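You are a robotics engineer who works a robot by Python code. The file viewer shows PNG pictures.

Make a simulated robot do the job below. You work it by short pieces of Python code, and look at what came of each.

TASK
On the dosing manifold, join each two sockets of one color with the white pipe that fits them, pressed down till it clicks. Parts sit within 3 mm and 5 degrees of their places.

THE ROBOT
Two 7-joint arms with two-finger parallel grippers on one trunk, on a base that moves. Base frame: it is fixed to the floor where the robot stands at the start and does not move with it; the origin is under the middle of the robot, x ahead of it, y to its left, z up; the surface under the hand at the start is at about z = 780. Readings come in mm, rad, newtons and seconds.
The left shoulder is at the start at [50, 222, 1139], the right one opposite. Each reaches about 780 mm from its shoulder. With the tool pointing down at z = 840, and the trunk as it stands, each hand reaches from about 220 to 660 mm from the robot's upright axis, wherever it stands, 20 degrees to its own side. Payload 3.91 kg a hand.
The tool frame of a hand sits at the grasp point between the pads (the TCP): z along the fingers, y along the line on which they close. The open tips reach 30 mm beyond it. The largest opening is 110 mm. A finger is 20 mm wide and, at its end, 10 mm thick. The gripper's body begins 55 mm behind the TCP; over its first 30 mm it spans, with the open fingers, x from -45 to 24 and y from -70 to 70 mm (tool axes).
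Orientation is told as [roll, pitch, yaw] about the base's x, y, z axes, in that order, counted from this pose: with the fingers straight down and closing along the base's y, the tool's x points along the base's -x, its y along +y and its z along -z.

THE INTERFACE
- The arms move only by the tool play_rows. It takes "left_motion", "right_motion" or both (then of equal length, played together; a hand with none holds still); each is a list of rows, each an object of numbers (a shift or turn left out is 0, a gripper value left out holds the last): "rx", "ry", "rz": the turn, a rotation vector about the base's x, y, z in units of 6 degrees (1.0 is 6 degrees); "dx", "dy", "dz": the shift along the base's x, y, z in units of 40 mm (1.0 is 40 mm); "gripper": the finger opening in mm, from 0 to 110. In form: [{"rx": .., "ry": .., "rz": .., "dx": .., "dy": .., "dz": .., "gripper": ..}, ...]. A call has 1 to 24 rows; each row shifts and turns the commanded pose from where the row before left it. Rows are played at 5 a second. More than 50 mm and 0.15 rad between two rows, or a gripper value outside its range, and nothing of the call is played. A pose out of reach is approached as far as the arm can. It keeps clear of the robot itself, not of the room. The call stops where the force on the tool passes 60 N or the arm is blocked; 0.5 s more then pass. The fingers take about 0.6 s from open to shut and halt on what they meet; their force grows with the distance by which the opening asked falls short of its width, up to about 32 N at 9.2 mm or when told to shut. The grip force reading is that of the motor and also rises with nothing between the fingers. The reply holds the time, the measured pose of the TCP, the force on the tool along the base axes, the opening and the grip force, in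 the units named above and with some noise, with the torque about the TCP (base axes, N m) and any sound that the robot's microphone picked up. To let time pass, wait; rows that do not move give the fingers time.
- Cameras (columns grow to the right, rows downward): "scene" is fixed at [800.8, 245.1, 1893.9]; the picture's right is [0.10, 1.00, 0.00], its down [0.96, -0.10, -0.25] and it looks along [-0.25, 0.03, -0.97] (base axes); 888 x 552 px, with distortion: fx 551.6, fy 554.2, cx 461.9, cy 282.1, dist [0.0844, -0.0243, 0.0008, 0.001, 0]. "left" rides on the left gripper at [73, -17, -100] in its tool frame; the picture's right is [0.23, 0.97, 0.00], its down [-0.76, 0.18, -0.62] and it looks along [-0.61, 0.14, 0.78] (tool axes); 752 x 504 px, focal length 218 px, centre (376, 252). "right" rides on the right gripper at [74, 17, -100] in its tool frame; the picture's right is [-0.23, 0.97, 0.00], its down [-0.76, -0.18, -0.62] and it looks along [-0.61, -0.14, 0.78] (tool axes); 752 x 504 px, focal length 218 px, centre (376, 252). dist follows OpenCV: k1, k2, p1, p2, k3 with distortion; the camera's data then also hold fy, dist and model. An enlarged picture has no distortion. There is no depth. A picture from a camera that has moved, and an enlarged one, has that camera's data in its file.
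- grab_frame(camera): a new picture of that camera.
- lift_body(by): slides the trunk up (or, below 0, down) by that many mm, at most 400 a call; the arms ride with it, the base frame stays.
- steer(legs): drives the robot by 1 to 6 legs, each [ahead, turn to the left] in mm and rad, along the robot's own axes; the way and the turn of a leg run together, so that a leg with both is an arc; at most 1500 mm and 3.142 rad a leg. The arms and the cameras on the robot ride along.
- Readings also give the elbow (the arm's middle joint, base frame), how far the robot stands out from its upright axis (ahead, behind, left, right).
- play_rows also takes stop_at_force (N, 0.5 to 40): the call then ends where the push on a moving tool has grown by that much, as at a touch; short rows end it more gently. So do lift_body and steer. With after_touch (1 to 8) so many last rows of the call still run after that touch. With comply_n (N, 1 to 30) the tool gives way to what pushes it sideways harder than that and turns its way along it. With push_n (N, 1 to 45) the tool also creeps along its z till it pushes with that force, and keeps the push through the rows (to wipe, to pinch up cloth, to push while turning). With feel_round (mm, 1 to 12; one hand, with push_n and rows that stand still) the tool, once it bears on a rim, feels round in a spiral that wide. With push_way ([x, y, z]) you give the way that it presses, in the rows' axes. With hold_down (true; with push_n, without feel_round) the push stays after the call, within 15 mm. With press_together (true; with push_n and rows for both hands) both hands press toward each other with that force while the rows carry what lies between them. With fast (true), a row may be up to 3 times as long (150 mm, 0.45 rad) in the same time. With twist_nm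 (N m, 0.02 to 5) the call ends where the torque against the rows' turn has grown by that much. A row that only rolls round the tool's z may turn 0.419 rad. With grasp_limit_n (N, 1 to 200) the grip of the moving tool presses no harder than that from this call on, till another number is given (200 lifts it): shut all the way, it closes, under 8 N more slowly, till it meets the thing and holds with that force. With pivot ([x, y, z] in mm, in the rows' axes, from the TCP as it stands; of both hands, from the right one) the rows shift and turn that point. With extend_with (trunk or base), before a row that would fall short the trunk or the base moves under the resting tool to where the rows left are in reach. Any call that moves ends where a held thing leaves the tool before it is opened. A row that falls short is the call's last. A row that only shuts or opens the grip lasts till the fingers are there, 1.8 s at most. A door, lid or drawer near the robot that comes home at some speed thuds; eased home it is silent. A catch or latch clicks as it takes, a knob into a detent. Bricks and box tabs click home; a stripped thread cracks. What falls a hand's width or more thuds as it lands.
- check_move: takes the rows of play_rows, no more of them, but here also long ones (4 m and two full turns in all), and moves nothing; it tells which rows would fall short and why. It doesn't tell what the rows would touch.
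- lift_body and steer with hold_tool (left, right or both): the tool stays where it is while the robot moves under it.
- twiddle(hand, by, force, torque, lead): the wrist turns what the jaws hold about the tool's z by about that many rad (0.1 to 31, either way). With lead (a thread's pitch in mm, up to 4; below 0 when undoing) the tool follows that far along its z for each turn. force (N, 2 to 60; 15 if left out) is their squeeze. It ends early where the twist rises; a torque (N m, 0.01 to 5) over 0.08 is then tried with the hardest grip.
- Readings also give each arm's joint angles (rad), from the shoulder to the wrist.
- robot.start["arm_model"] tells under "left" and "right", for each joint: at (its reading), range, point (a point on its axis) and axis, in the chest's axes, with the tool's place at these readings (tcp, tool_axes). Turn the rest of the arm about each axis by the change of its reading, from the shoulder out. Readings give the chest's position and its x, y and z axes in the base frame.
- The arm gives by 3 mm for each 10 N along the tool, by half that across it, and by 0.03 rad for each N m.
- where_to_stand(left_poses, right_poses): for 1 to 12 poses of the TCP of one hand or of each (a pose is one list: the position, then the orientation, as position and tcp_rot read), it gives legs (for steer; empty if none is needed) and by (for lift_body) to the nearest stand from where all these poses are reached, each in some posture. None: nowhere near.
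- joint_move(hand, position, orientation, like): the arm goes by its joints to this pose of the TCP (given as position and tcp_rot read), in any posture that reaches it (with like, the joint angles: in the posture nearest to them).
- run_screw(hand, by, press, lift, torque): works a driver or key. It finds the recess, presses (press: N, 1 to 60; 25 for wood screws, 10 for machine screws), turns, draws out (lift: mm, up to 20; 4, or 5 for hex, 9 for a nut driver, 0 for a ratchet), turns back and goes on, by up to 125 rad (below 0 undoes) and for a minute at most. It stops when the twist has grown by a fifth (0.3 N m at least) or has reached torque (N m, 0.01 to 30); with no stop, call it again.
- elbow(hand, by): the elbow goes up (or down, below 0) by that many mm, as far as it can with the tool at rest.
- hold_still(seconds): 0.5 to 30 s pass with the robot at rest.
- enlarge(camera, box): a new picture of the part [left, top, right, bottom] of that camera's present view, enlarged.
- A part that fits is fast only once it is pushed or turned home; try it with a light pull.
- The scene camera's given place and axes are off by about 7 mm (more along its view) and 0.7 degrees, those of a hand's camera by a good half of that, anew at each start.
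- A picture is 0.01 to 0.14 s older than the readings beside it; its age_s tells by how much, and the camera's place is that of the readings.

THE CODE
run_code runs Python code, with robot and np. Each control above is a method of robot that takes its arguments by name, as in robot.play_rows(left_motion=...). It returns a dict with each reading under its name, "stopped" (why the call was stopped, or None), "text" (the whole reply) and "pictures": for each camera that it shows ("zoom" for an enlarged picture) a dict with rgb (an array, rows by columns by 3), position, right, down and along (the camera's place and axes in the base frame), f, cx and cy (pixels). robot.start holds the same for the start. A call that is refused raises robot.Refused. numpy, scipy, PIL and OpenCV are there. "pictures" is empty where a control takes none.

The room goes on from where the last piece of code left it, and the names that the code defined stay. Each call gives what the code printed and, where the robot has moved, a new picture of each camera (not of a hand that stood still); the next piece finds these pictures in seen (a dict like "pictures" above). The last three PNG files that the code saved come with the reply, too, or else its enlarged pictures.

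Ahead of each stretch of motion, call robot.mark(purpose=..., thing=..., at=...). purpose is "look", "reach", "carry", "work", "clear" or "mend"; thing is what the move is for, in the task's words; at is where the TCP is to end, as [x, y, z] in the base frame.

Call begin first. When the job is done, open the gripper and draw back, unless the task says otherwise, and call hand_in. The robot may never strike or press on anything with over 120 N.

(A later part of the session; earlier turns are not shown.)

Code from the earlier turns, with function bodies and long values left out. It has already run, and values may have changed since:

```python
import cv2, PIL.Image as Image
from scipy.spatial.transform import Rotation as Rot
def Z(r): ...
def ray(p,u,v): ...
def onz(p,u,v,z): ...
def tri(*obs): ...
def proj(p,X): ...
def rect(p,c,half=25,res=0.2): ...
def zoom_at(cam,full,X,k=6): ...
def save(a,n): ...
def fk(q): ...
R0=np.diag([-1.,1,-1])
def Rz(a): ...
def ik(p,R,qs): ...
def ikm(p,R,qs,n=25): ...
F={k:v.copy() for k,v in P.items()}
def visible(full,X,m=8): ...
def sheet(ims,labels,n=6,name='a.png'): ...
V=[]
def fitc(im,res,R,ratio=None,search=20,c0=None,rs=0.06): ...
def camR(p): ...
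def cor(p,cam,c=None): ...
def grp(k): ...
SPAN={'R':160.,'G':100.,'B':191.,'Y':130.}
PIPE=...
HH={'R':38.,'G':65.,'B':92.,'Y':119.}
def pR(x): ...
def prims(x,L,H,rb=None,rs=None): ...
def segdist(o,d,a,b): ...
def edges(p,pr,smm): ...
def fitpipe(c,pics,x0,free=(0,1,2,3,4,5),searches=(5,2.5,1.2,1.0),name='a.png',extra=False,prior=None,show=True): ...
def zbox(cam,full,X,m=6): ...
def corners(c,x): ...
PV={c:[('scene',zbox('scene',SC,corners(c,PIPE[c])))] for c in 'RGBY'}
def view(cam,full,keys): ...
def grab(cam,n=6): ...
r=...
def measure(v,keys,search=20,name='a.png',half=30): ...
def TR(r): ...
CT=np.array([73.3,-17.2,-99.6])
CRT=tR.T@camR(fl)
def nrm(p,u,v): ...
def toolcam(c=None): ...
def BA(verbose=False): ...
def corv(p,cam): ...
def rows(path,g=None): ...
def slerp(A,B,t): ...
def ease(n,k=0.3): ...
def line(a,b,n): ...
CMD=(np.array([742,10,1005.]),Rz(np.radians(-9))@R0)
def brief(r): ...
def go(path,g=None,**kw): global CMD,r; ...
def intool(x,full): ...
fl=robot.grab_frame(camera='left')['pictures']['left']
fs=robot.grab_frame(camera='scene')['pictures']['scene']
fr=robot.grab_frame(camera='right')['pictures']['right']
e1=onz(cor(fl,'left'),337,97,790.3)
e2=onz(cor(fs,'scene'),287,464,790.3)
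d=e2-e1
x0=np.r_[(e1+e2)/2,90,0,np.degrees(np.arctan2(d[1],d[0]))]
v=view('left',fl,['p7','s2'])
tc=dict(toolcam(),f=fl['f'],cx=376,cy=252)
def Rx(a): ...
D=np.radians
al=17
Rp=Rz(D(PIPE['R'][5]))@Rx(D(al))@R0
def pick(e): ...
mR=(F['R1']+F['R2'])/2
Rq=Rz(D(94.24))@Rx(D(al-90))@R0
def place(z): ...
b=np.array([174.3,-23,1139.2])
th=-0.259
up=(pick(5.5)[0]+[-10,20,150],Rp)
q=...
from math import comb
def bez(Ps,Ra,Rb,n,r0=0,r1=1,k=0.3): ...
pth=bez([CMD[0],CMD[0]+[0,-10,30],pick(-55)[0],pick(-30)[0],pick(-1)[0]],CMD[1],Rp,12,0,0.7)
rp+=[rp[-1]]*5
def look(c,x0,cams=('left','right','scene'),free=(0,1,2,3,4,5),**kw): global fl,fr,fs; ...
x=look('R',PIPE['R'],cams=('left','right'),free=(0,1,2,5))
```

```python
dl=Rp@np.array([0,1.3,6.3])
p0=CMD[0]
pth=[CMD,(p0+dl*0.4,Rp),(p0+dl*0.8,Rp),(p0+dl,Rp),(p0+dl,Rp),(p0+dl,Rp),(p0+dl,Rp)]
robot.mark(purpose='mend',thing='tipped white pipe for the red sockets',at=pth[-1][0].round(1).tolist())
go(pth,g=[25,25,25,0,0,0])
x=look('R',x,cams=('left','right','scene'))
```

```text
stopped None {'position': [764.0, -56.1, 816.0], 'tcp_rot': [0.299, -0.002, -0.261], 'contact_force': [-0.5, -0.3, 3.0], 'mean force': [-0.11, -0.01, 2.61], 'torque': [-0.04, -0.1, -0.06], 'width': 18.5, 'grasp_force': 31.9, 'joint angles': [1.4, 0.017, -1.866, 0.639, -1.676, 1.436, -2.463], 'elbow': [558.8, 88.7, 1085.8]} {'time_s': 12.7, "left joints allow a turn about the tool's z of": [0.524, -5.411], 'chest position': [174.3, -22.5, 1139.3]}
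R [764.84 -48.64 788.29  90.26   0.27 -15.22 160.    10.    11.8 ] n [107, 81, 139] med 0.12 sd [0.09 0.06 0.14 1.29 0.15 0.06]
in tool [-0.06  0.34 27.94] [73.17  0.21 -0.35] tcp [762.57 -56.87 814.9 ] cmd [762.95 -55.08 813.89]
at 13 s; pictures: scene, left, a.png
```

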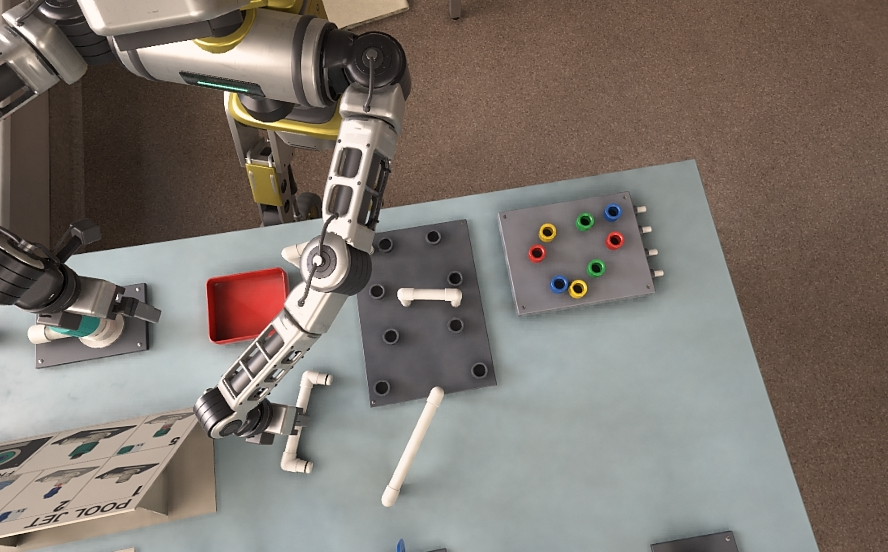

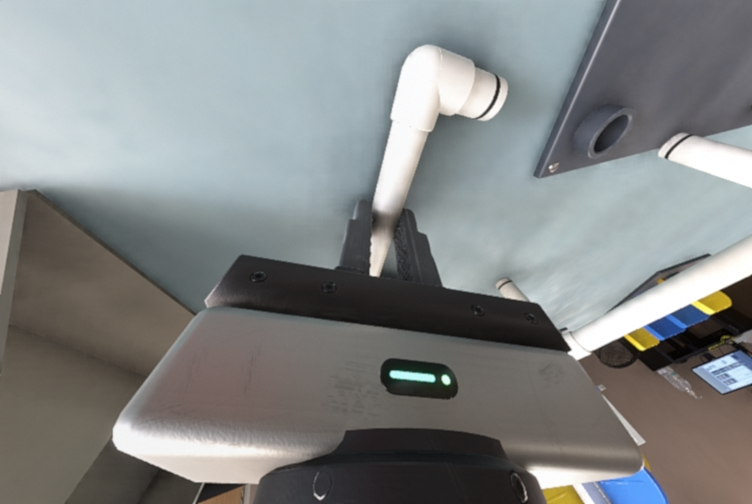

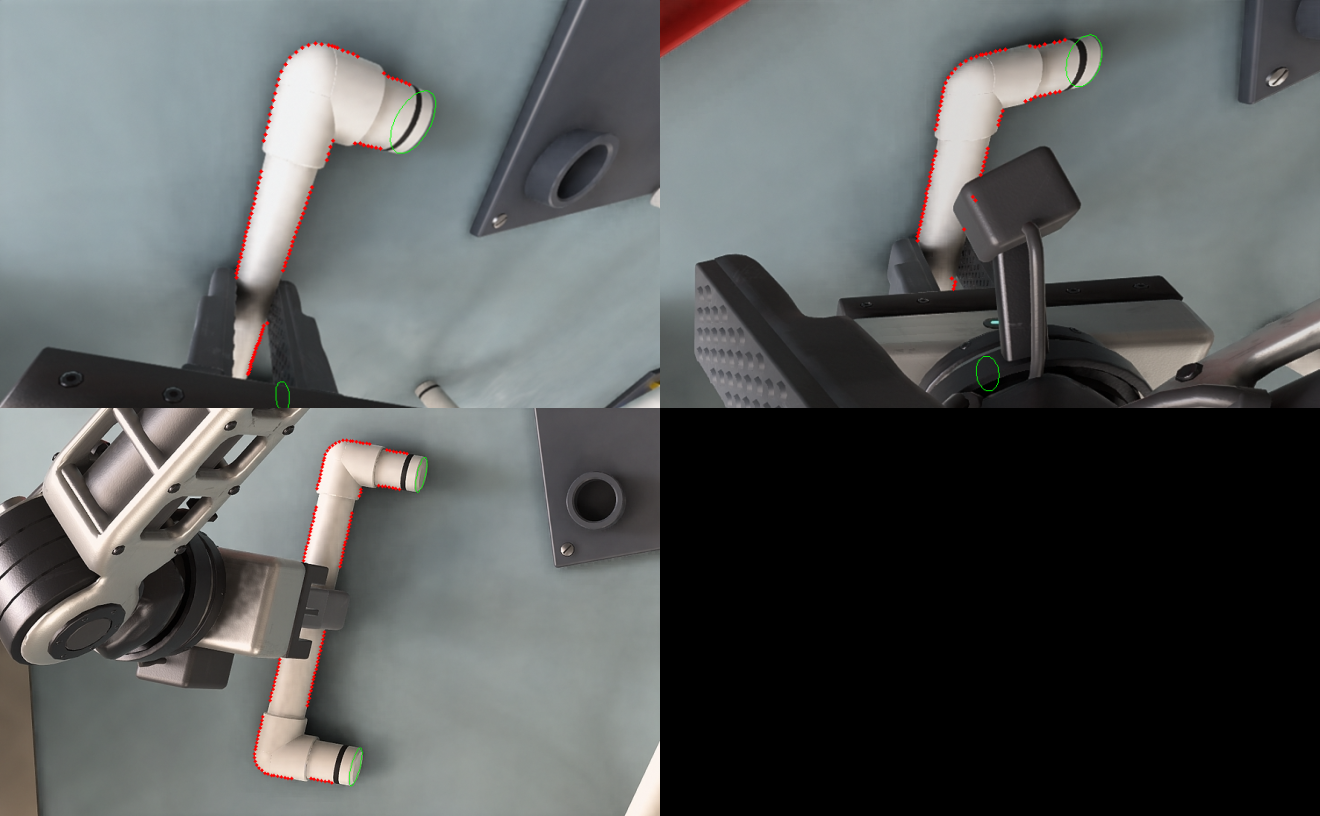

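```python
fl,fr,fs=[robot.grab_frame(camera=k)['pictures'][k] for k in('left','right','scene')]
v=view('left',fl,['p7','s2']);measure(v,list(v['z']),4,None)
v=view('right',fr,['p7','s2','p5']);measure(v,list(v['z']),4,None);BA();print(V[-2]['dv'])
x=look('R',x,show=False,extra=True)
a,b_,t,R=intool(x,fl)
ims=[]
for cam,f_ in(('left',fl),('right',fr),('scene',fs)):
    X=t+np.array([[sx*12,sy*22,z] for sx in(-1,1) for sy in(-1,1) for z in(10,34)])@R.T
    p=corv(zbox(cam,f_,X),cam);im=np.clip((p['rgb']/255.)**0.6*255,0,255).astype(np.uint8).copy()
    for sy in(-1,1):
        X=t+np.array([[9.6,9.25*sy,10],[9.6,9.25*sy,30],[9.6,19.25*sy,30],[-9.6,19.25*sy,30],[-9.6,9.25*sy,30],[9.6,9.25*sy,30]])@R.T
        cv2.polylines(im,[proj(p,X).round().astype(np.int32)],False,(0,255,0),1)
    ims.append(im[:504,:752])
sheet(ims,['']*3,2,'a.png')
x1=fitpipe('R',[corv(LASTPV[0][1],'left')],x,free=(0,1,2,5),show=False);print(intool(x1,fl)[0])
```

```text
finger [-0.04 -0.11] finger [-0.06 -0.1 ] finger [-0.07  0.04] finger [0.12 0.27] 
 right [ 0.09  0.14 -0.03 -0.01  0.01  0.01] [('p7', 0.01), ('s2', 0.07)]
scene [ 0.18  7.23  9.02 -0.36  0.75 -0.25] sd [2.25 2.59 1.52 0.13 0.12 0.08]
left [-4.37  2.67 -7.29 -0.14 -0.3   0.11] sd [0.3  0.67 0.96 0.06 0.06 0.06]
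right [ 2.44  1.68  3.36 -0.32  0.25 -0.13] sd [0.68 1.   1.15 0.08 0.08 0.08]
z [826.95 798.86 786.08 807.8 ] [1.12 1.09 1.1  1.13] finger [ 9.56 30.48] sd xy [0.67 0.65]
R mid [485.49 522.51 826.95] 160.1 94.23
G mid [483.29 552.44 826.95] 100.07 4.19
B mid [489.02 542.82 826.95] 191.25 -42.91
Y mid [510.33 491.76 826.95] 129.94 19.85
[ 0.26  0.03 -0.24  0.    0.01  0.  ]
R [765.06 -48.47 788.34  91.62   0.12 -15.2  159.95  10.03  11.83] n [107, 83, 143] med 0.08 sd [0.08 0.06 0.14 1.02 0.16 0.06 0.16 0.05 0.07]
in tool [-0.23  0.56 27.96] [74.53  0.08 -0.28] tcp [762.57 -56.87 814.9 ] cmd [762.95 -55.08 813.89]
R [764.95 -49.32 789.72  91.62   0.12 -15.13 160.    10.    11.8 ] n [107] med 0.04 sd [0.13 0.39 0.71 0.12]
[-0.34  0.16 26.39]
at 13 s; pictures: a.png
```

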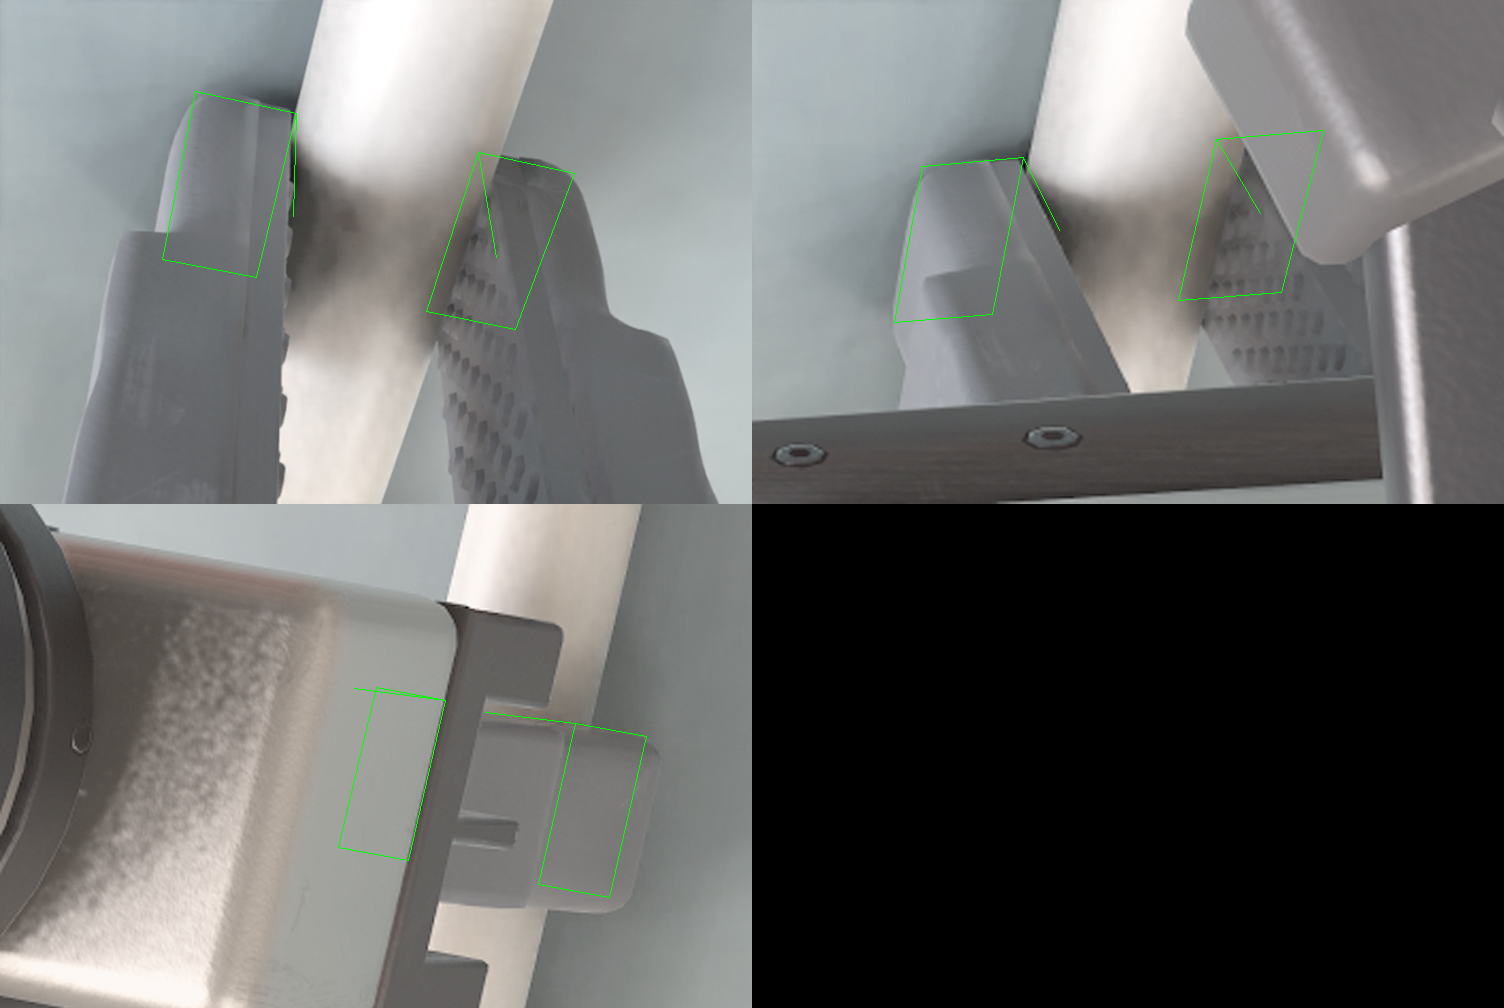

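```python
robot.mark(purpose='carry',thing='white pipe for the red sockets',at=place(900)[0].round(1).tolist())
go(line(CMD,(CMD[0]+[-2,2,30],Rp),4))
xg=x.copy();xg[:3]+=np.array(r['left_position'])-t
x=look('R',xg)
x1=fitpipe('R',[corv(LASTPV[0][1],'left')],x,free=(0,1,2,5),show=False);print(intool(x1,fl)[0])
end=place(900)
pth=bez([CMD[0],CMD[0]+[-10,10,170],[720,60,1010],[640,350,990],end[0]+[20,-20,100],end[0]],Rp,Rq,24,0.08,0.93,k=0.2)
print(np.array([p[0]+27*p[1][:,2] for p in pth]).round(0).tolist())
rw=rows(pth);print(max(np.linalg.norm([a['rx'],a['ry'],a['rz']]) for a in rw)*D(6))
print(robot.check_move(left_motion=rw)['text'])
```

```text
stopped None {'position': [760.5, -52.7, 844.0], 'tcp_rot': [0.297, -0.003, -0.26], 'contact_force': [0.1, -1.1, -0.8], 'torque': [0.01, -0.01, -0.02], 'width': 18.5, 'grasp_force': 32.2, 'joint angles': [1.461, 0.073, -1.854, 0.756, -1.663, 1.484, -2.421], 'elbow': [565.0, 106.1, 1102.6]} {'time_s': 13.9, "left joints allow a turn about the tool's z of": [0.524, -5.411], 'chest position': [174.5, -22.5, 1139.3]}
R [763.29 -45.85 817.06  89.52  -0.39 -15.04 160.    10.    11.8 ] n [109, 93, 145] med 0.19 sd [0.1  0.07 0.2  1.52 0.2  0.07]
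in tool [-0.3  -0.69 27.25] [72.49 -0.4   0.04] tcp [761.1  -52.84 843.31] cmd [760.95 -53.08 843.89]
R [763.41 -45.66 817.96  89.52  -0.39 -15.49 160.    10.    11.8 ] n [108] med 0.04 sd [0.15 0.4  0.73 0.12]
[-0.38 -0.22 26.45]
[[763.0, -45.0, 818.0], [763.0, -45.0, 825.0], [761.0, -43.0, 840.0], [759.0, -39.0, 861.0], [756.0, -30.0, 888.0], [749.0, -11.0, 917.0], [739.0, 18.0, 938.0], [729.0, 50.0, 952.0], [717.0, 84.0, 960.0], [705.0, 118.0, 966.0], [693.0, 152.0, 969.0], [680.0, 187.0, 972.0], [666.0, 221.0, 974.0], [652.0, 256.0, 975.0], [637.0, 290.0, 975.0], [620.0, 325.0, 975.0], [603.0, 359.0, 974.0], [584.0, 392.0, 971.0], [564.0, 425.0, 967.0], [542.0, 457.0, 959.0], [521.0, 485.0, 948.0], [505.0, 504.0, 934.0], [494.0, 515.0, 919.0], [489.0, 521.0, 906.0], [488.0, 522.0, 899.0]]
0.17144698258826888
every row is in reach
at 14 s; pictures: scene, left, a.png
```

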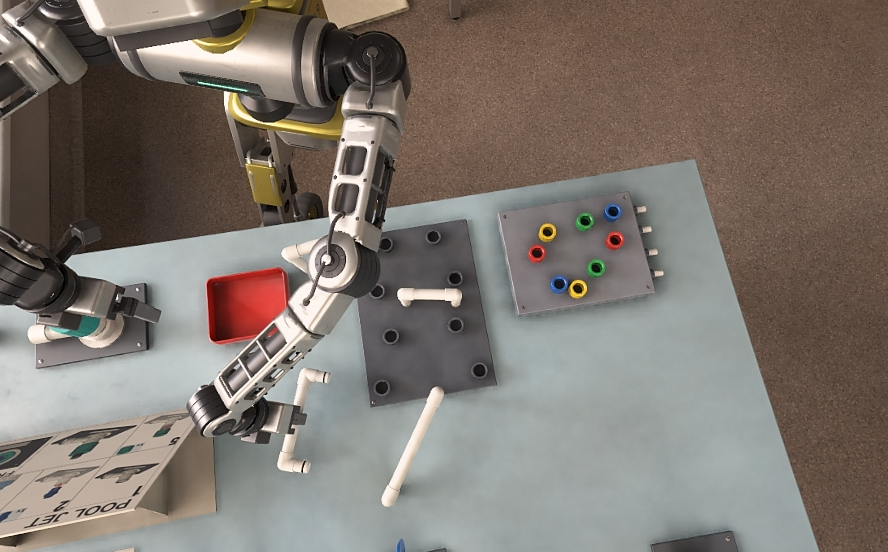

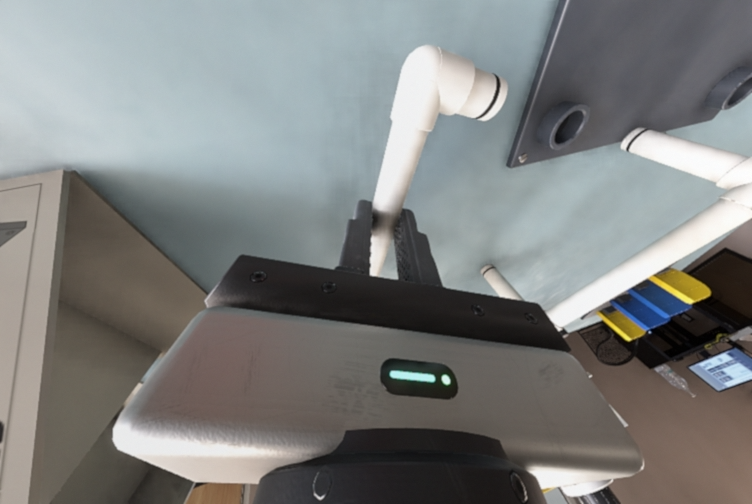

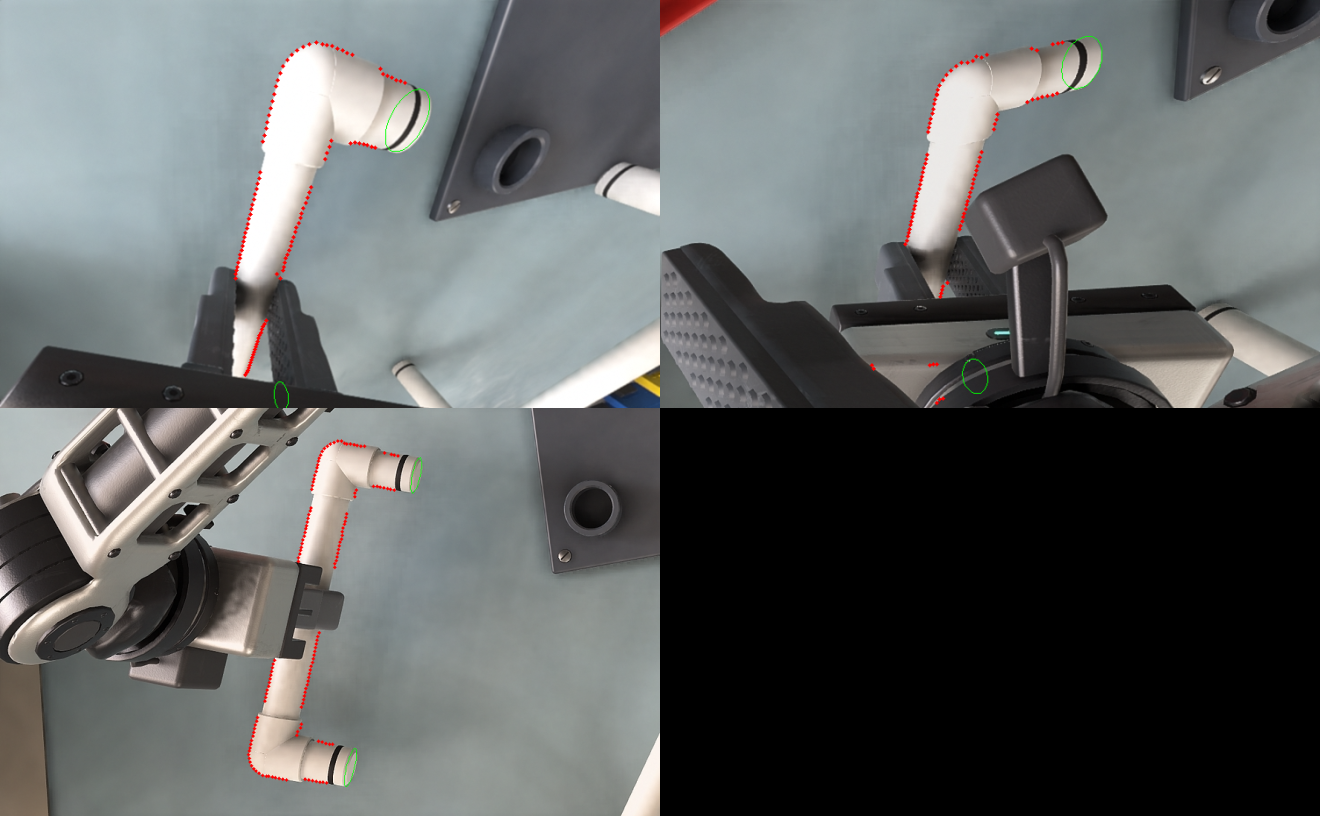

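```python
def bez(Ps,Ra,Rb,n,r0=0,r1=1,k=0.3,sm=0.25):
    Ps=np.array(Ps,float);m=len(Ps)-1;tt=np.linspace(0,1,400)
    C=sum(comb(m,i)*(tt**i*(1-tt)**(m-i))[:,None]*Ps[i] for i in range(m+1))
    s=np.r_[0,np.cumsum(np.linalg.norm(np.diff(C,axis=0),axis=1))];s/=s[-1];out=[]
    for t in ease(n,k):
        u=np.clip((t-r0)/(r1-r0),0,1);u=(1-sm)*u+sm*u*u*(3-2*u)
        out.append((np.array([np.interp(t,s,C[:,j]) for j in range(3)]),slerp(Ra,Rb,u)))
    return out
def place(z): return (np.r_[mR[:2],z]-Rq[:,2]*26.8,Rq)
end=place(895)
pth=bez([CMD[0],CMD[0]+[-10,10,170],[720,60,1010],[640,350,990],end[0]+[20,-20,100],end[0]],Rp,Rq,24,0.05,0.97,k=0.2)
rw=rows(pth);print(max(np.linalg.norm([a['rx'],a['ry'],a['rz']]) for a in rw)*D(6))
INH=intool(x,fl)[:2]
robot.mark(purpose='carry',thing='white pipe for the red sockets',at=end[0].round(1).tolist())
go(pth)
def held():
    f_=robot.grab_frame(camera='left')['pictures']['left'];R=camR(f_)@CRT.T;t=f_['position']-R@CT
    return np.r_[t+R@INH[0],Rot.from_matrix(R@INH[1]).as_euler('xyz',degrees=True)]
print(held())
```

```text
0.1427602016835189
stopped None {'position': [459.0, 520.9, 903.0], 'tcp_rot': [-1.273, -0.001, 1.645], 'contact_force': [-0.5, 0.6, -0.3], 'torque': [0.01, -0.01, -0.01], 'width': 18.5, 'grasp_force': 31.4, 'joint angles': [1.014, 2.281, -2.297, 1.894, -1.799, -0.913, -1.429], 'elbow': [183.2, 446.7, 1227.2]} {'time_s': 20.4, "left joints allow a turn about the tool's z of": [1.92, -4.363], 'chest position': [174.5, -24.1, 1140.2]}
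[485.73 523.41 895.51  -0.45  -0.26  94.44]
at 20 s; pictures: scene, left
```

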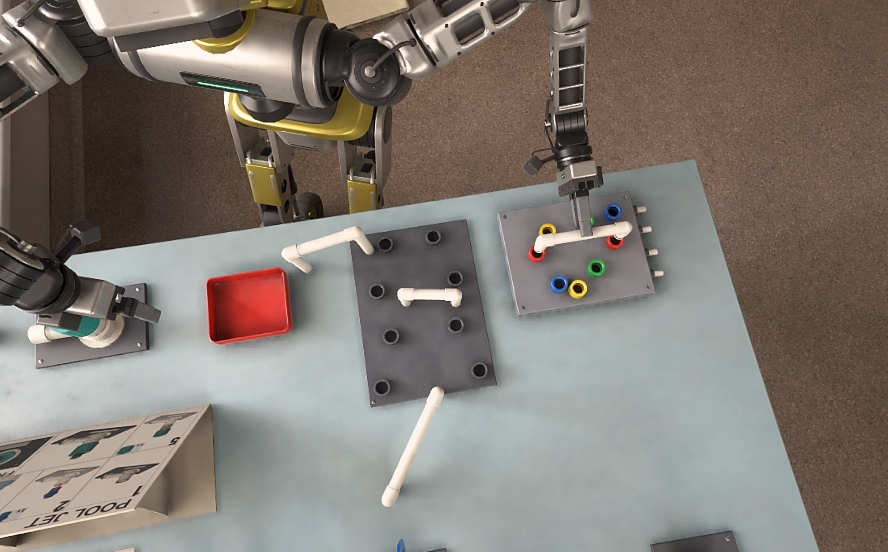

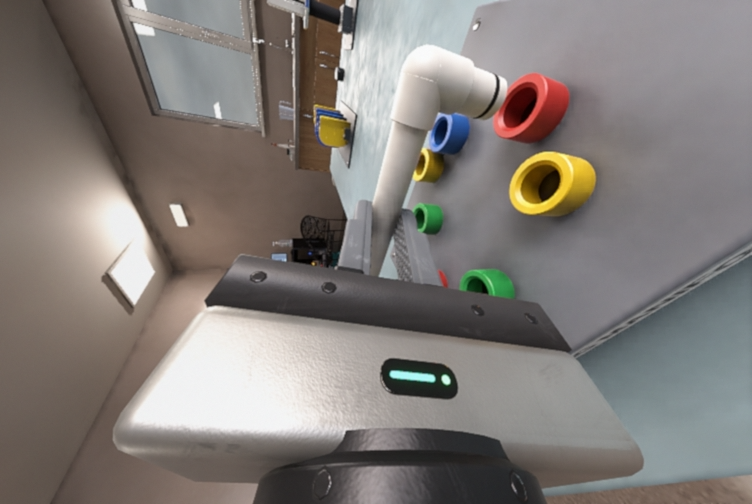

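```python
fl=robot.grab_frame(camera='left')['pictures']['left']
def view(cam,full,keys):
    c=cor(full,cam);ring=np.array([[a,b,0] for a in(-20,20) for b in(-20,20)])
    v={'cam':cam,'full':full,'z':{k:zbox(cam,full,F[k]+ring) for k in keys if visible(c,F[k])},'obs':{}}
    V.append(v);return v
v=view('left',fl,['R1','Y1','B2','G2','s5']);measure(v,list(v['z']),7,'b.png');BA()
x=look('R',held(),cams=('left','scene'),extra=True)
def feet(c,x):
    out=[]
    for s in(-1,1):
        f_=x[:3]+pR(x)@[s*SPAN[c]/2,0,-HH[c]];k=min((c+'1',c+'2'),key=lambda k:np.linalg.norm(F[k]-f_));out.append(f_-F[k]);print('foot-socket',k,f_-F[k])
    return np.array(out)
feet('R',x)
```

```text
finger [-0.06 -0.06] finger [-0.07 -0.08] finger [-0.52 -0.08] finger [-0.32  0.13] 
 left [ 0.29 -0.1  -0.16 -0.    0.02 -0.01] [('R1', 0.08), ('Y1', 0.04), ('B2', 0.08), ('G2', 0.13), ('s5', 0.08)]
scene [-0.11  6.35  6.35 -0.37  0.8  -0.22] sd [2.22 2.48 1.07 0.13 0.12 0.07]
left [-4.2   3.65 -9.05 -0.15 -0.29  0.14] sd [0.29 0.4  0.63 0.05 0.05 0.06]
right [ 2.56  2.49  1.57 -0.32  0.23 -0.09] sd [0.66 0.88 0.87 0.08 0.08 0.08]
z [828.96 800.75 787.92 809.84] [0.56 0.61 0.65 0.62] finger [ 9.59 29.06] sd xy [0.54 0.48]
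R mid [485.43 523.28 828.96] 160.28 94.19
G mid [483.3  553.25 828.96] 100.23 4.18
B mid [488.98 543.61 828.96] 191.41 -42.96
Y mid [510.32 492.49 828.96] 130.03 19.83
R [484.21 522.83 894.85   0.35  -0.43  94.05 159.99  10.01  11.82] n [76, 146] med 0.04 sd [0.08 0.15 0.18 0.78 0.2  0.08 0.34 0.06 0.09]
in tool [ 0.16  0.4  25.96] [73.28 -0.08 -0.24] tcp [459.57 521.23 902.85] cmd [459.77 520.17 902.84]
foot-socket R1 [-1.7  -0.01 21.28]
foot-socket R2 [-1.32 -0.27 22.49]
at 20 s; pictures: b.png, a.png
```

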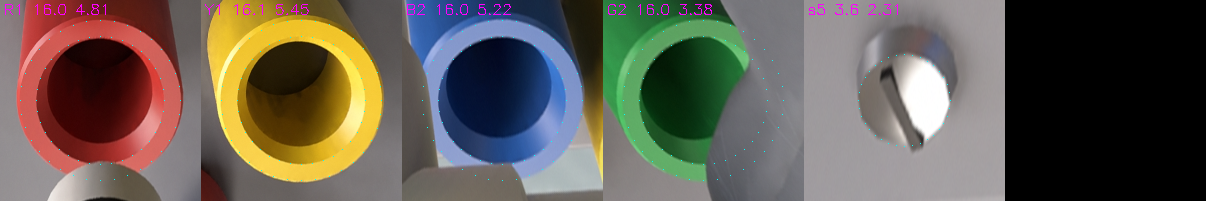

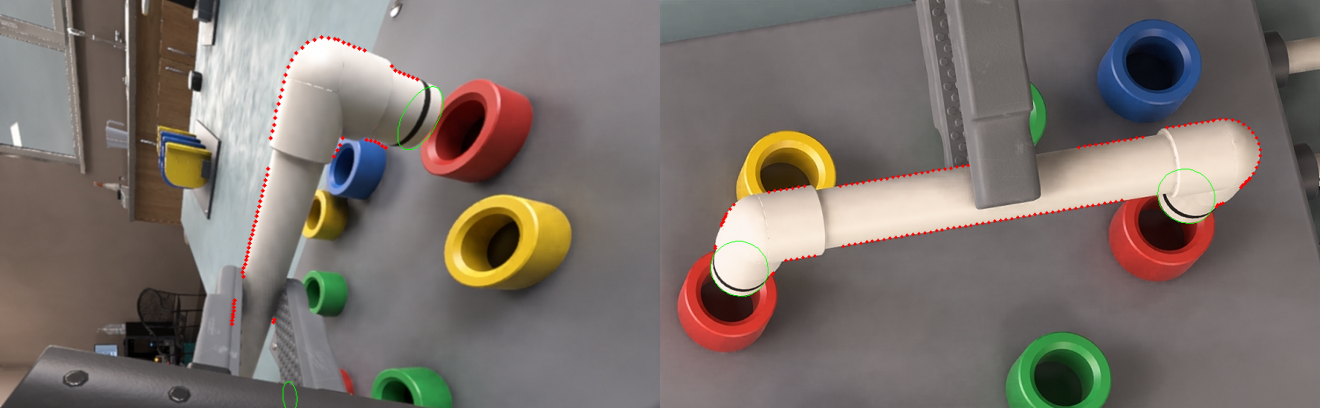

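```python
p0=CMD[0].copy();Rq2=Rot.from_rotvec(pR(x)[:,1]*D(0.3)+np.array([0,0,D(0.12)])).as_matrix()@Rq
c=np.array([1.4,0.15,0])
pth=[CMD]+[(p0+c*min(1,d/15)-[0,0,d],slerp(Rq,Rq2,min(1,d/15))) for d in (5,10,15,20,24,28,32,35,38,41,44)]
robot.mark(purpose='work',thing='white pipe into the red sockets',at=pth[-1][0].round(1).tolist())
go(pth,stop_at_force=14)
INH=intool(x,fl)[:2]
x=look('R',held(),cams=('left','scene'));feet('R',x)
```

```text
stopped None {'position': [461.6, 521.2, 862.2], 'tcp_rot': [-1.28, 0.005, 1.647], 'contact_force': [-1.1, -0.1, 7.6], 'torque': [0.07, 0.02, 0.01], 'width': 18.5, 'grasp_force': 31.6, 'joint angles': [1.147, 2.169, -2.466, 1.789, -1.761, -0.977, -1.48], 'elbow': [199.2, 462.3, 1188.8]} {'time_s': 22.9, "left joints allow a turn about the tool's z of": [1.571, -4.363], 'chest position': [174.1, -24.6, 1140.3], 'heard': 'snap'}
R [486.01 522.09 854.96  -1.97  -0.28  94.01 160.    10.    11.8 ] n [51, 140] med 0.03 sd [0.08 0.24 0.22 1.37 0.24 0.09]
in tool [-0.2  -0.1  25.98] [71.33 -0.07 -0.33] tcp [461.18 520.15 862.33] cmd [461.17 520.32 858.84]
foot-socket R1 [  1.82  -0.75 -18.37]
foot-socket R2 [  2.33  -1.   -17.59]
at 23 s; pictures: scene, left, a.png
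```

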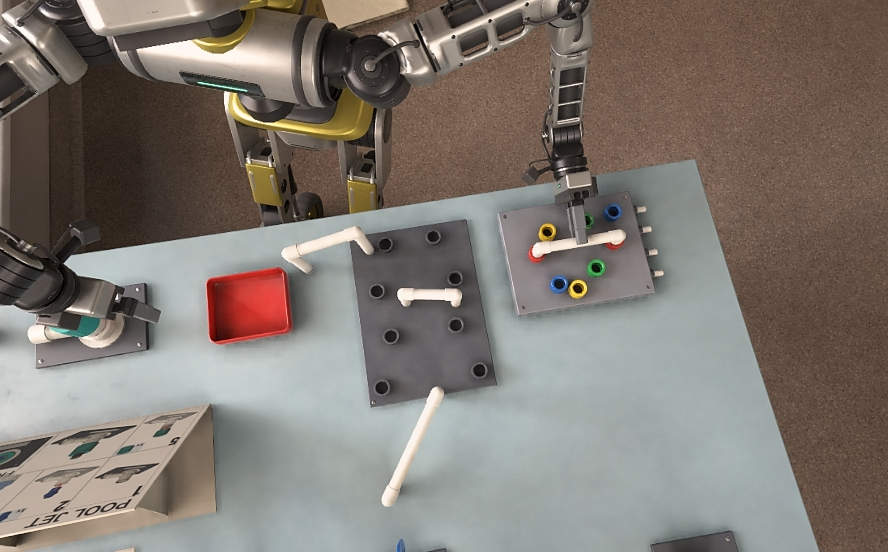

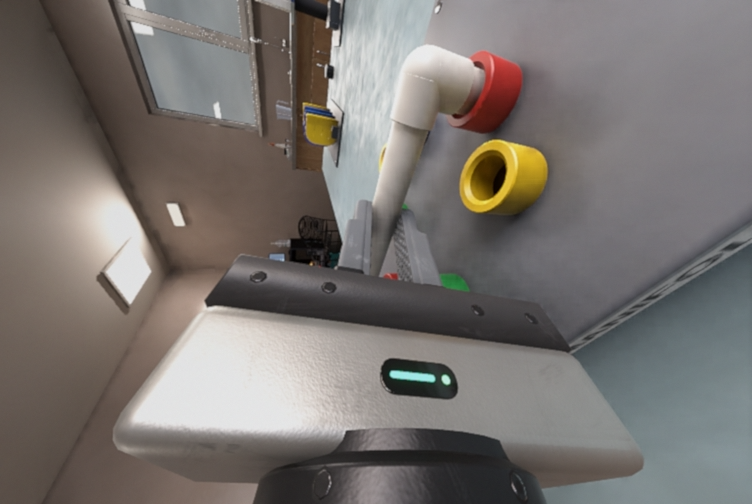

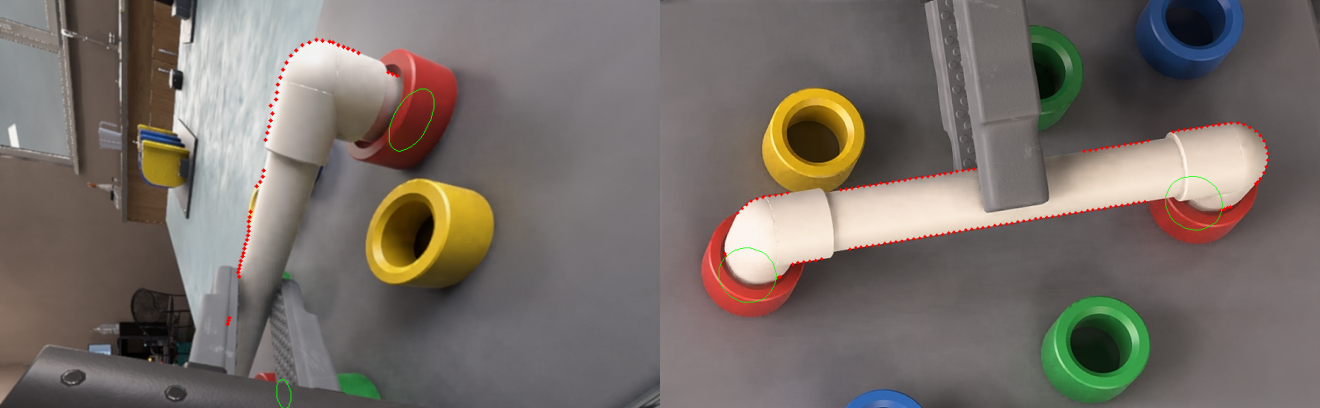

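```python
def vert(ds): return [CMD]+[(CMD[0]+[0,0,d],CMD[1]) for d in ds]
robot.mark(purpose='work',thing='white pipe in the red sockets',at=(CMD[0]-[0,0,4]).round(1).tolist())
go(vert([-2,-4,-4,-4]));print(held())
robot.mark(purpose='work',thing='white pipe in the red sockets',at=(CMD[0]+[0,0,10]).round(1).tolist())
go(vert([4,8,10,10,10]));print(held())
x=look('R',held(),cams=('left','scene'),free=(0,1,2,4,5));feet('R',x)
```

```text
stopped None {'position': [459.7, 520.9, 862.3], 'tcp_rot': [-1.298, 0.002, 1.644], 'contact_force': [-3.2, 0.1, 18.5], 'mean force': [-4.08, 0.65, 17.74], 'torque': [0.03, -0.32, -0.02], 'width': 18.6, 'grasp_force': 32.3, 'joint angles': [1.168, 2.161, -2.487, 1.775, -1.759, -1.0, -1.484], 'elbow': [202.6, 464.2, 1185.7]} {'time_s': 23.8, "left joints allow a turn about the tool's z of": [1.571, -4.363], 'chest position': [173.3, -26.5, 1139.6]}
[485.07 522.07 854.97  -1.12  -0.23  94.12]
stopped None {'position': [460.3, 520.9, 865.5], 'tcp_rot': [-1.271, 0.008, 1.645], 'contact_force': [-0.5, -0.6, -0.5], 'mean force': [-0.16, 0.19, -3.06], 'torque': [0.03, 0.01, -0.02], 'width': 18.5, 'grasp_force': 32.1, 'joint angles': [1.122, 2.178, -2.438, 1.803, -1.763, -0.965, -1.47], 'elbow': [199.9, 459.6, 1195.2]} {'time_s': 24.9, "left joints allow a turn about the tool's z of": [1.92, -4.363], 'chest position': [173.2, -23.5, 1138.3], 'heard': 'pop'}
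[485.98 521.28 857.68   0.37   0.14  94.09]
R [486.04 521.52 858.18   0.37   0.05  94.14 160.    10.    11.8 ] n [58, 137] med 0.05 sd [0.08 0.21 0.2  0.22 0.09]
in tool [-0.08 -0.11 25.89] [73.28 -0.15 -0.32] tcp [461.33 519.73 865.68] cmd [461.17 520.32 864.84]
foot-socket R1 [  0.25  -1.69 -14.72]
foot-socket R2 [  0.41  -1.96 -14.85]
at 25 s; pictures: scene, left, a.png
```

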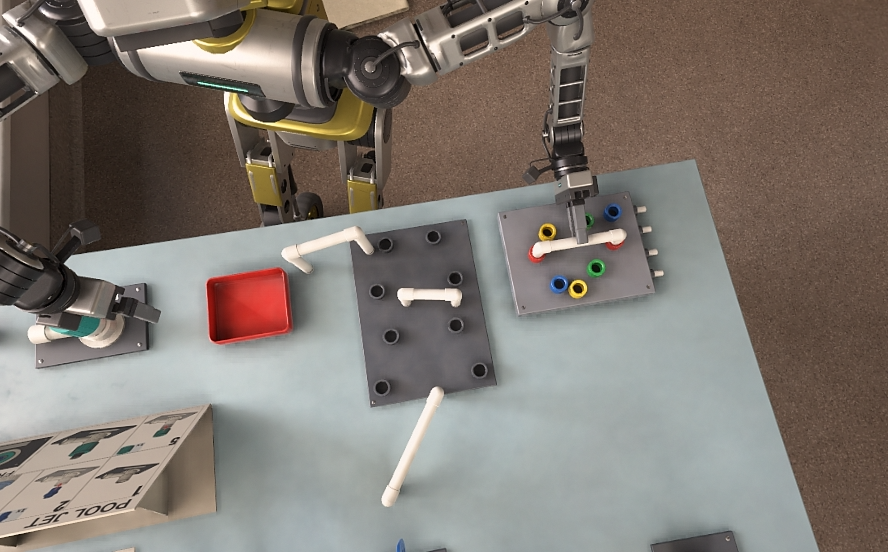

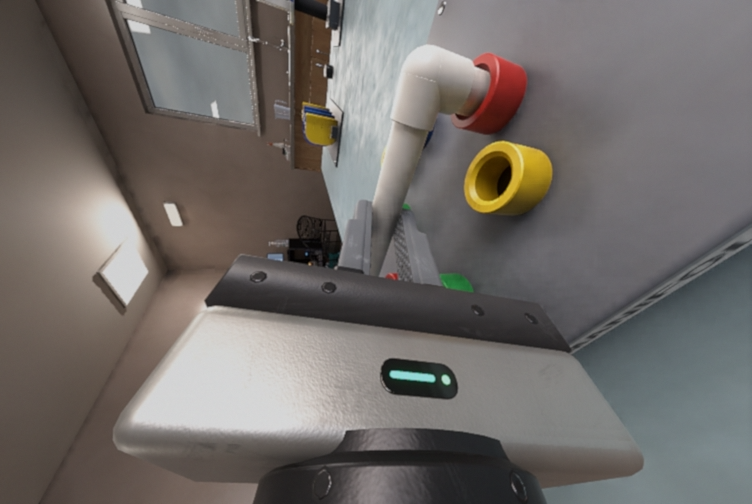

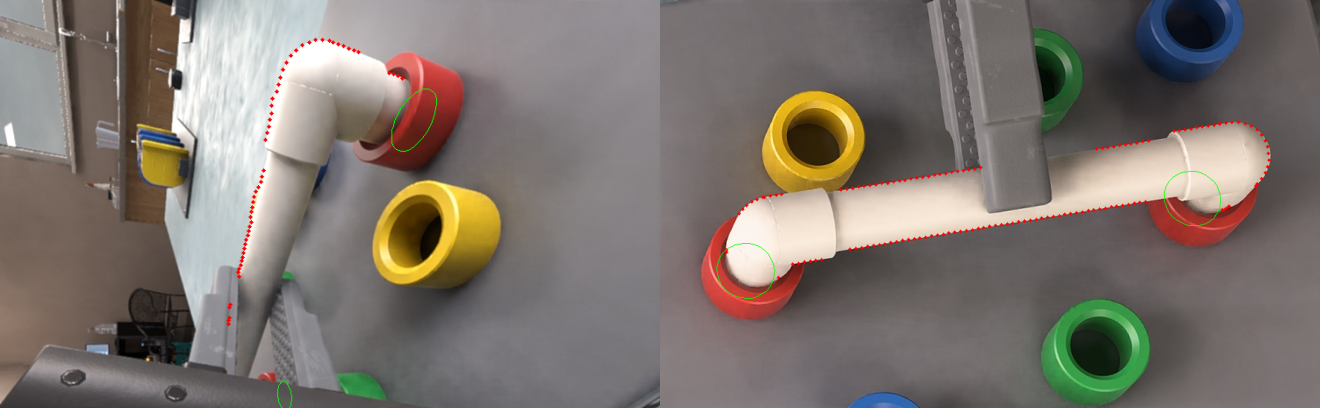

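```python
v=view('left',fl,['Y1']);measure(v,list(v['z']),4,None)
v=view('scene',fs,['Y1','B1','G2','B2']);measure(v,list(v['z']),4,None);BA();print(V[-2]['dv'])
x=look('R',x,cams=('left','scene'),free=(0,1,2,4,5),show=False);feet('R',x)
x1=fitpipe('R',[corv(LASTPV[1][1],'scene')],x,free=(0,1,5),show=False)
a=zbox('left',fl,F['R1']+np.array([[a,b,c] for a in(-20,20) for b in(-20,20) for c in(-15,15)]))
b1=zoom_at('scene',cor(fs,'scene'),F['R1'],14);b2=zoom_at('scene',cor(fs,'scene'),F['R2'],14)
```

```text
finger [-0.05 -0.16] finger [-0.06 -0.17] finger [-0.34 -0.12] finger [-0.14  0.1 ] 
 scene [-0.01 -0.01  0.01  0.   -0.   -0.  ] [('Y1', 0.02), ('B1', 0.01), ('G2', 0.02), ('B2', 0.03)]
scene [-0.19  6.54  6.8  -0.36  0.78 -0.23] sd [2.16 2.37 1.04 0.12 0.11 0.06]
left [-4.28  3.81 -8.95 -0.15 -0.3   0.13] sd [0.28 0.38 0.6  0.05 0.05 0.06]
right [ 2.5   2.72  1.73 -0.32  0.24 -0.1 ] sd [0.66 0.88 0.84 0.08 0.08 0.08]
z [829.06 800.89 788.07 809.98] [0.52 0.57 0.6  0.57] finger [ 9.57 28.86] sd xy [0.54 0.46]
R mid [485.58 522.82 829.06] 160.17 94.19
G mid [483.44 552.76 829.06] 100.16 4.17
B mid [489.13 543.13 829.06] 191.3 -42.95
Y mid [510.45 492.03 829.06] 129.96 19.85
[-0.13  0.76  0.26 -0.01 -0.    0.  ]
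R [485.83 522.42 858.06   0.37   0.09  94.15 160.    10.    11.8 ] n [61, 139] med 0.05 sd [0.07 0.14 0.15 0.17 0.07]
in tool [-1.    0.04 25.77] [73.28 -0.15 -0.28] tcp [461.33 519.73 865.68] cmd [461.17 520.32 864.84]
foot-socket R1 [ -0.11  -0.4  -14.88]
foot-socket R2 [  0.04  -0.56 -15.12]
R [485.82 522.47 858.06   0.37   0.09  94.15 160.    10.    11.8 ] n [139] med 0.04 sd [0.05 0.17 0.06]
at 25 s; pictures: 224_zoom.png, 225_zoom.png, 226_zoom.png
```

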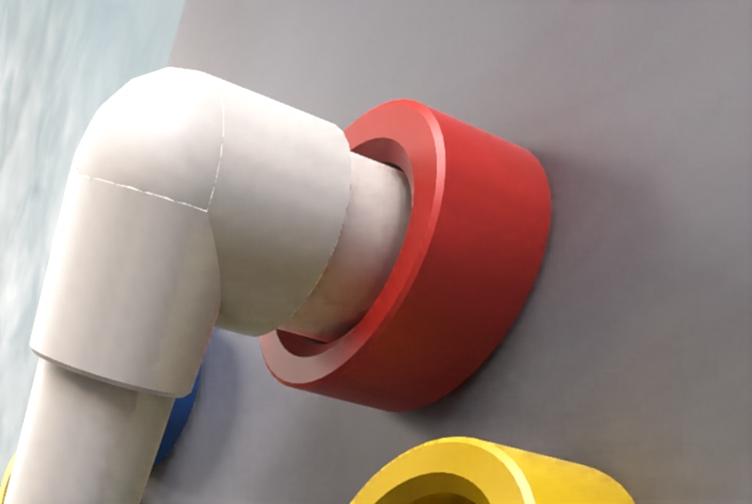

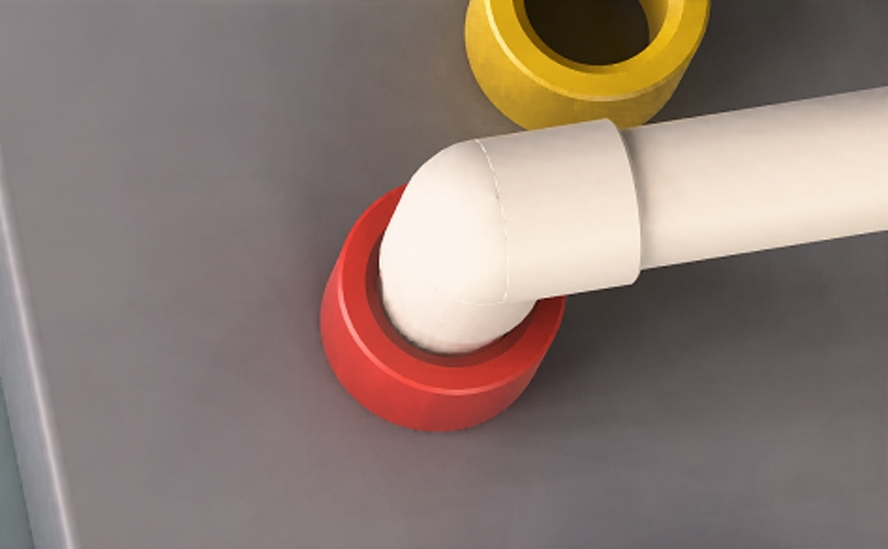

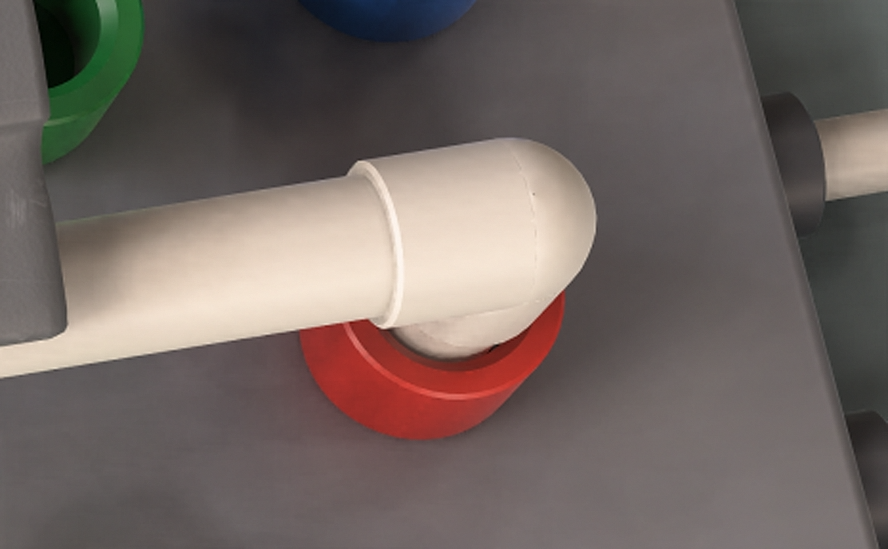

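```python
INH=intool(x,fl)[:2]
robot.mark(purpose='mend',thing='white pipe in the red sockets',at=(CMD[0]+[0,0,24]).round(1).tolist())
go([CMD]+[(CMD[0]+[0,0.4*d/24,d],CMD[1]) for d in (4,11,19,24)]);print(held())
robot.mark(purpose='work',thing='white pipe into the red sockets',at=(CMD[0]+[0,0,-34]).round(1).tolist())
go(vert([-4,-9,-14,-19,-23,-27,-30,-32,-34,-34,-34]),stop_at_force=25);print(held())
```

```text
stopped None {'position': [461.0, 520.8, 888.1], 'tcp_rot': [-1.271, 0.008, 1.645], 'contact_force': [1.1, -0.9, -0.5], 'torque': [0.04, 0.02, 0.02], 'width': 18.5, 'grasp_force': 32.4, 'joint angles': [1.044, 2.234, -2.346, 1.859, -1.778, -0.935, -1.445], 'elbow': [189.1, 455.7, 1214.7]} {'time_s': 26.0, "left joints allow a turn about the tool's z of": [1.92, -4.363], 'chest position': [173.3, -23.2, 1138.2]}
[484.93 524.   880.16   0.51  -0.05  94.18]
stopped None {'position': [460.3, 520.6, 861.1], 'tcp_rot': [-1.295, 0.002, 1.643], 'contact_force': [-2.0, 0.9, 17.1], 'mean force': [-1.91, 0.68, 16.35], 'torque': [0.05, -0.25, -0.03], 'width': 18.6, 'grasp_force': 32.5, 'joint angles': [1.168, 2.166, -2.482, 1.778, -1.765, -0.991, -1.48], 'elbow': [197.5, 459.7, 1185.6]} {'time_s': 28.4, "left joints allow a turn about the tool's z of": [1.571, -4.363], 'chest position': [173.1, -24.6, 1139.6], 'heard': 'snap'}
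[485.24 523.56 855.38  -0.87  -0.32  94.2 ]
at 28 s; pictures: scene, left
```

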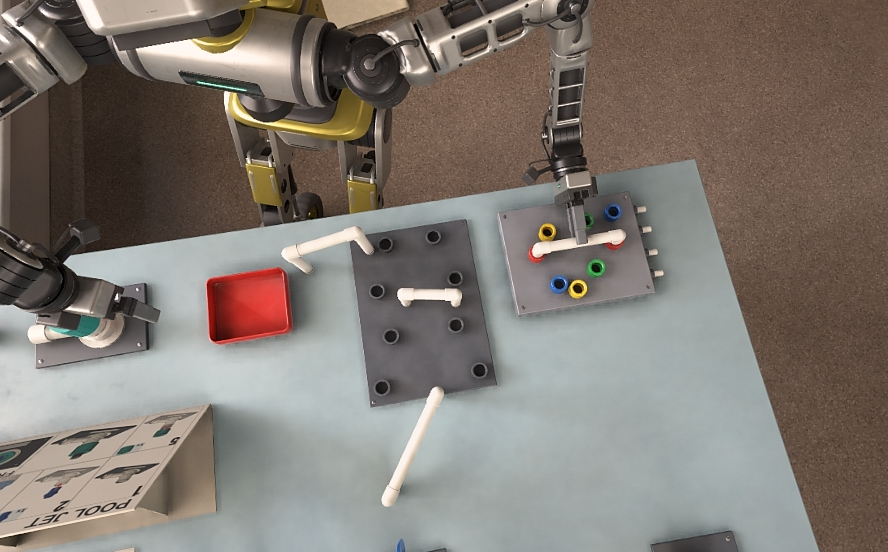

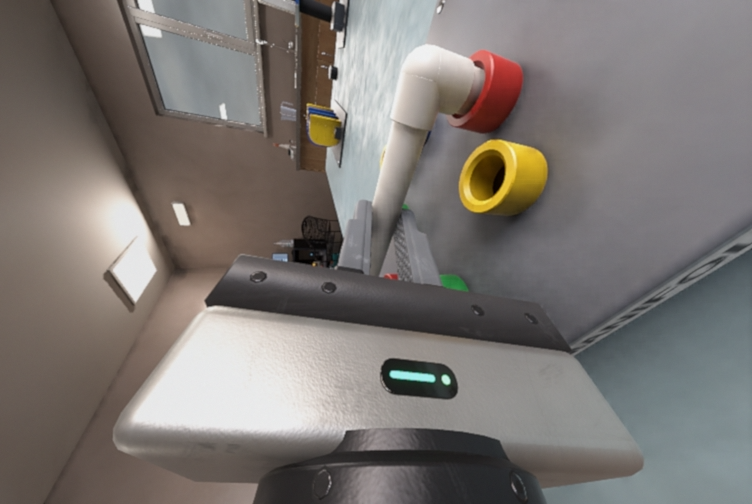

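```python
robot.mark(purpose='work',thing='white pipe in the red sockets',at=(CMD[0]+[0,0,8.5]).round(1).tolist())
go(vert([4,7,8.5,8.5,8.5,8.5]));print(held())
x=look('R',held(),cams=('left','scene'),free=(0,1,2,4,5),show=False);feet('R',x);save(fl['rgb'][:50,:50].copy(),'a.png')
```

```text
stopped None {'position': [460.6, 520.7, 861.6], 'tcp_rot': [-1.279, 0.004, 1.646], 'contact_force': [-0.6, -0.8, -6.4], 'mean force': [-0.48, -0.68, -5.41], 'torque': [0.12, -0.23, -0.02], 'width': 18.5, 'grasp_force': 31.7, 'joint angles': [1.145, 2.175, -2.459, 1.794, -1.765, -0.969, -1.48], 'elbow': [197.5, 462.6, 1189.1]} {'time_s': 29.7, "left joints allow a turn about the tool's z of": [1.571, -4.363], 'chest position': [175.0, -22.7, 1137.7]}
[485.2  523.94 855.09   0.11  -0.15  94.25]
R [485.73 522.96 854.77   0.11   0.03  94.15 160.    10.    11.8 ] n [54, 139] med 0.05 sd [0.08 0.21 0.2  0.21 0.08]
in tool [ 0.02  0.21 26.31] [73.28 -0.   -0.13] tcp [460.67 521.17 862.59] cmd [461.17 520.72 863.34]
foot-socket R1 [  0.     0.19 -18.25]
foot-socket R2 [  0.14   0.03 -18.34]
at 30 s; pictures: scene, a.png
```

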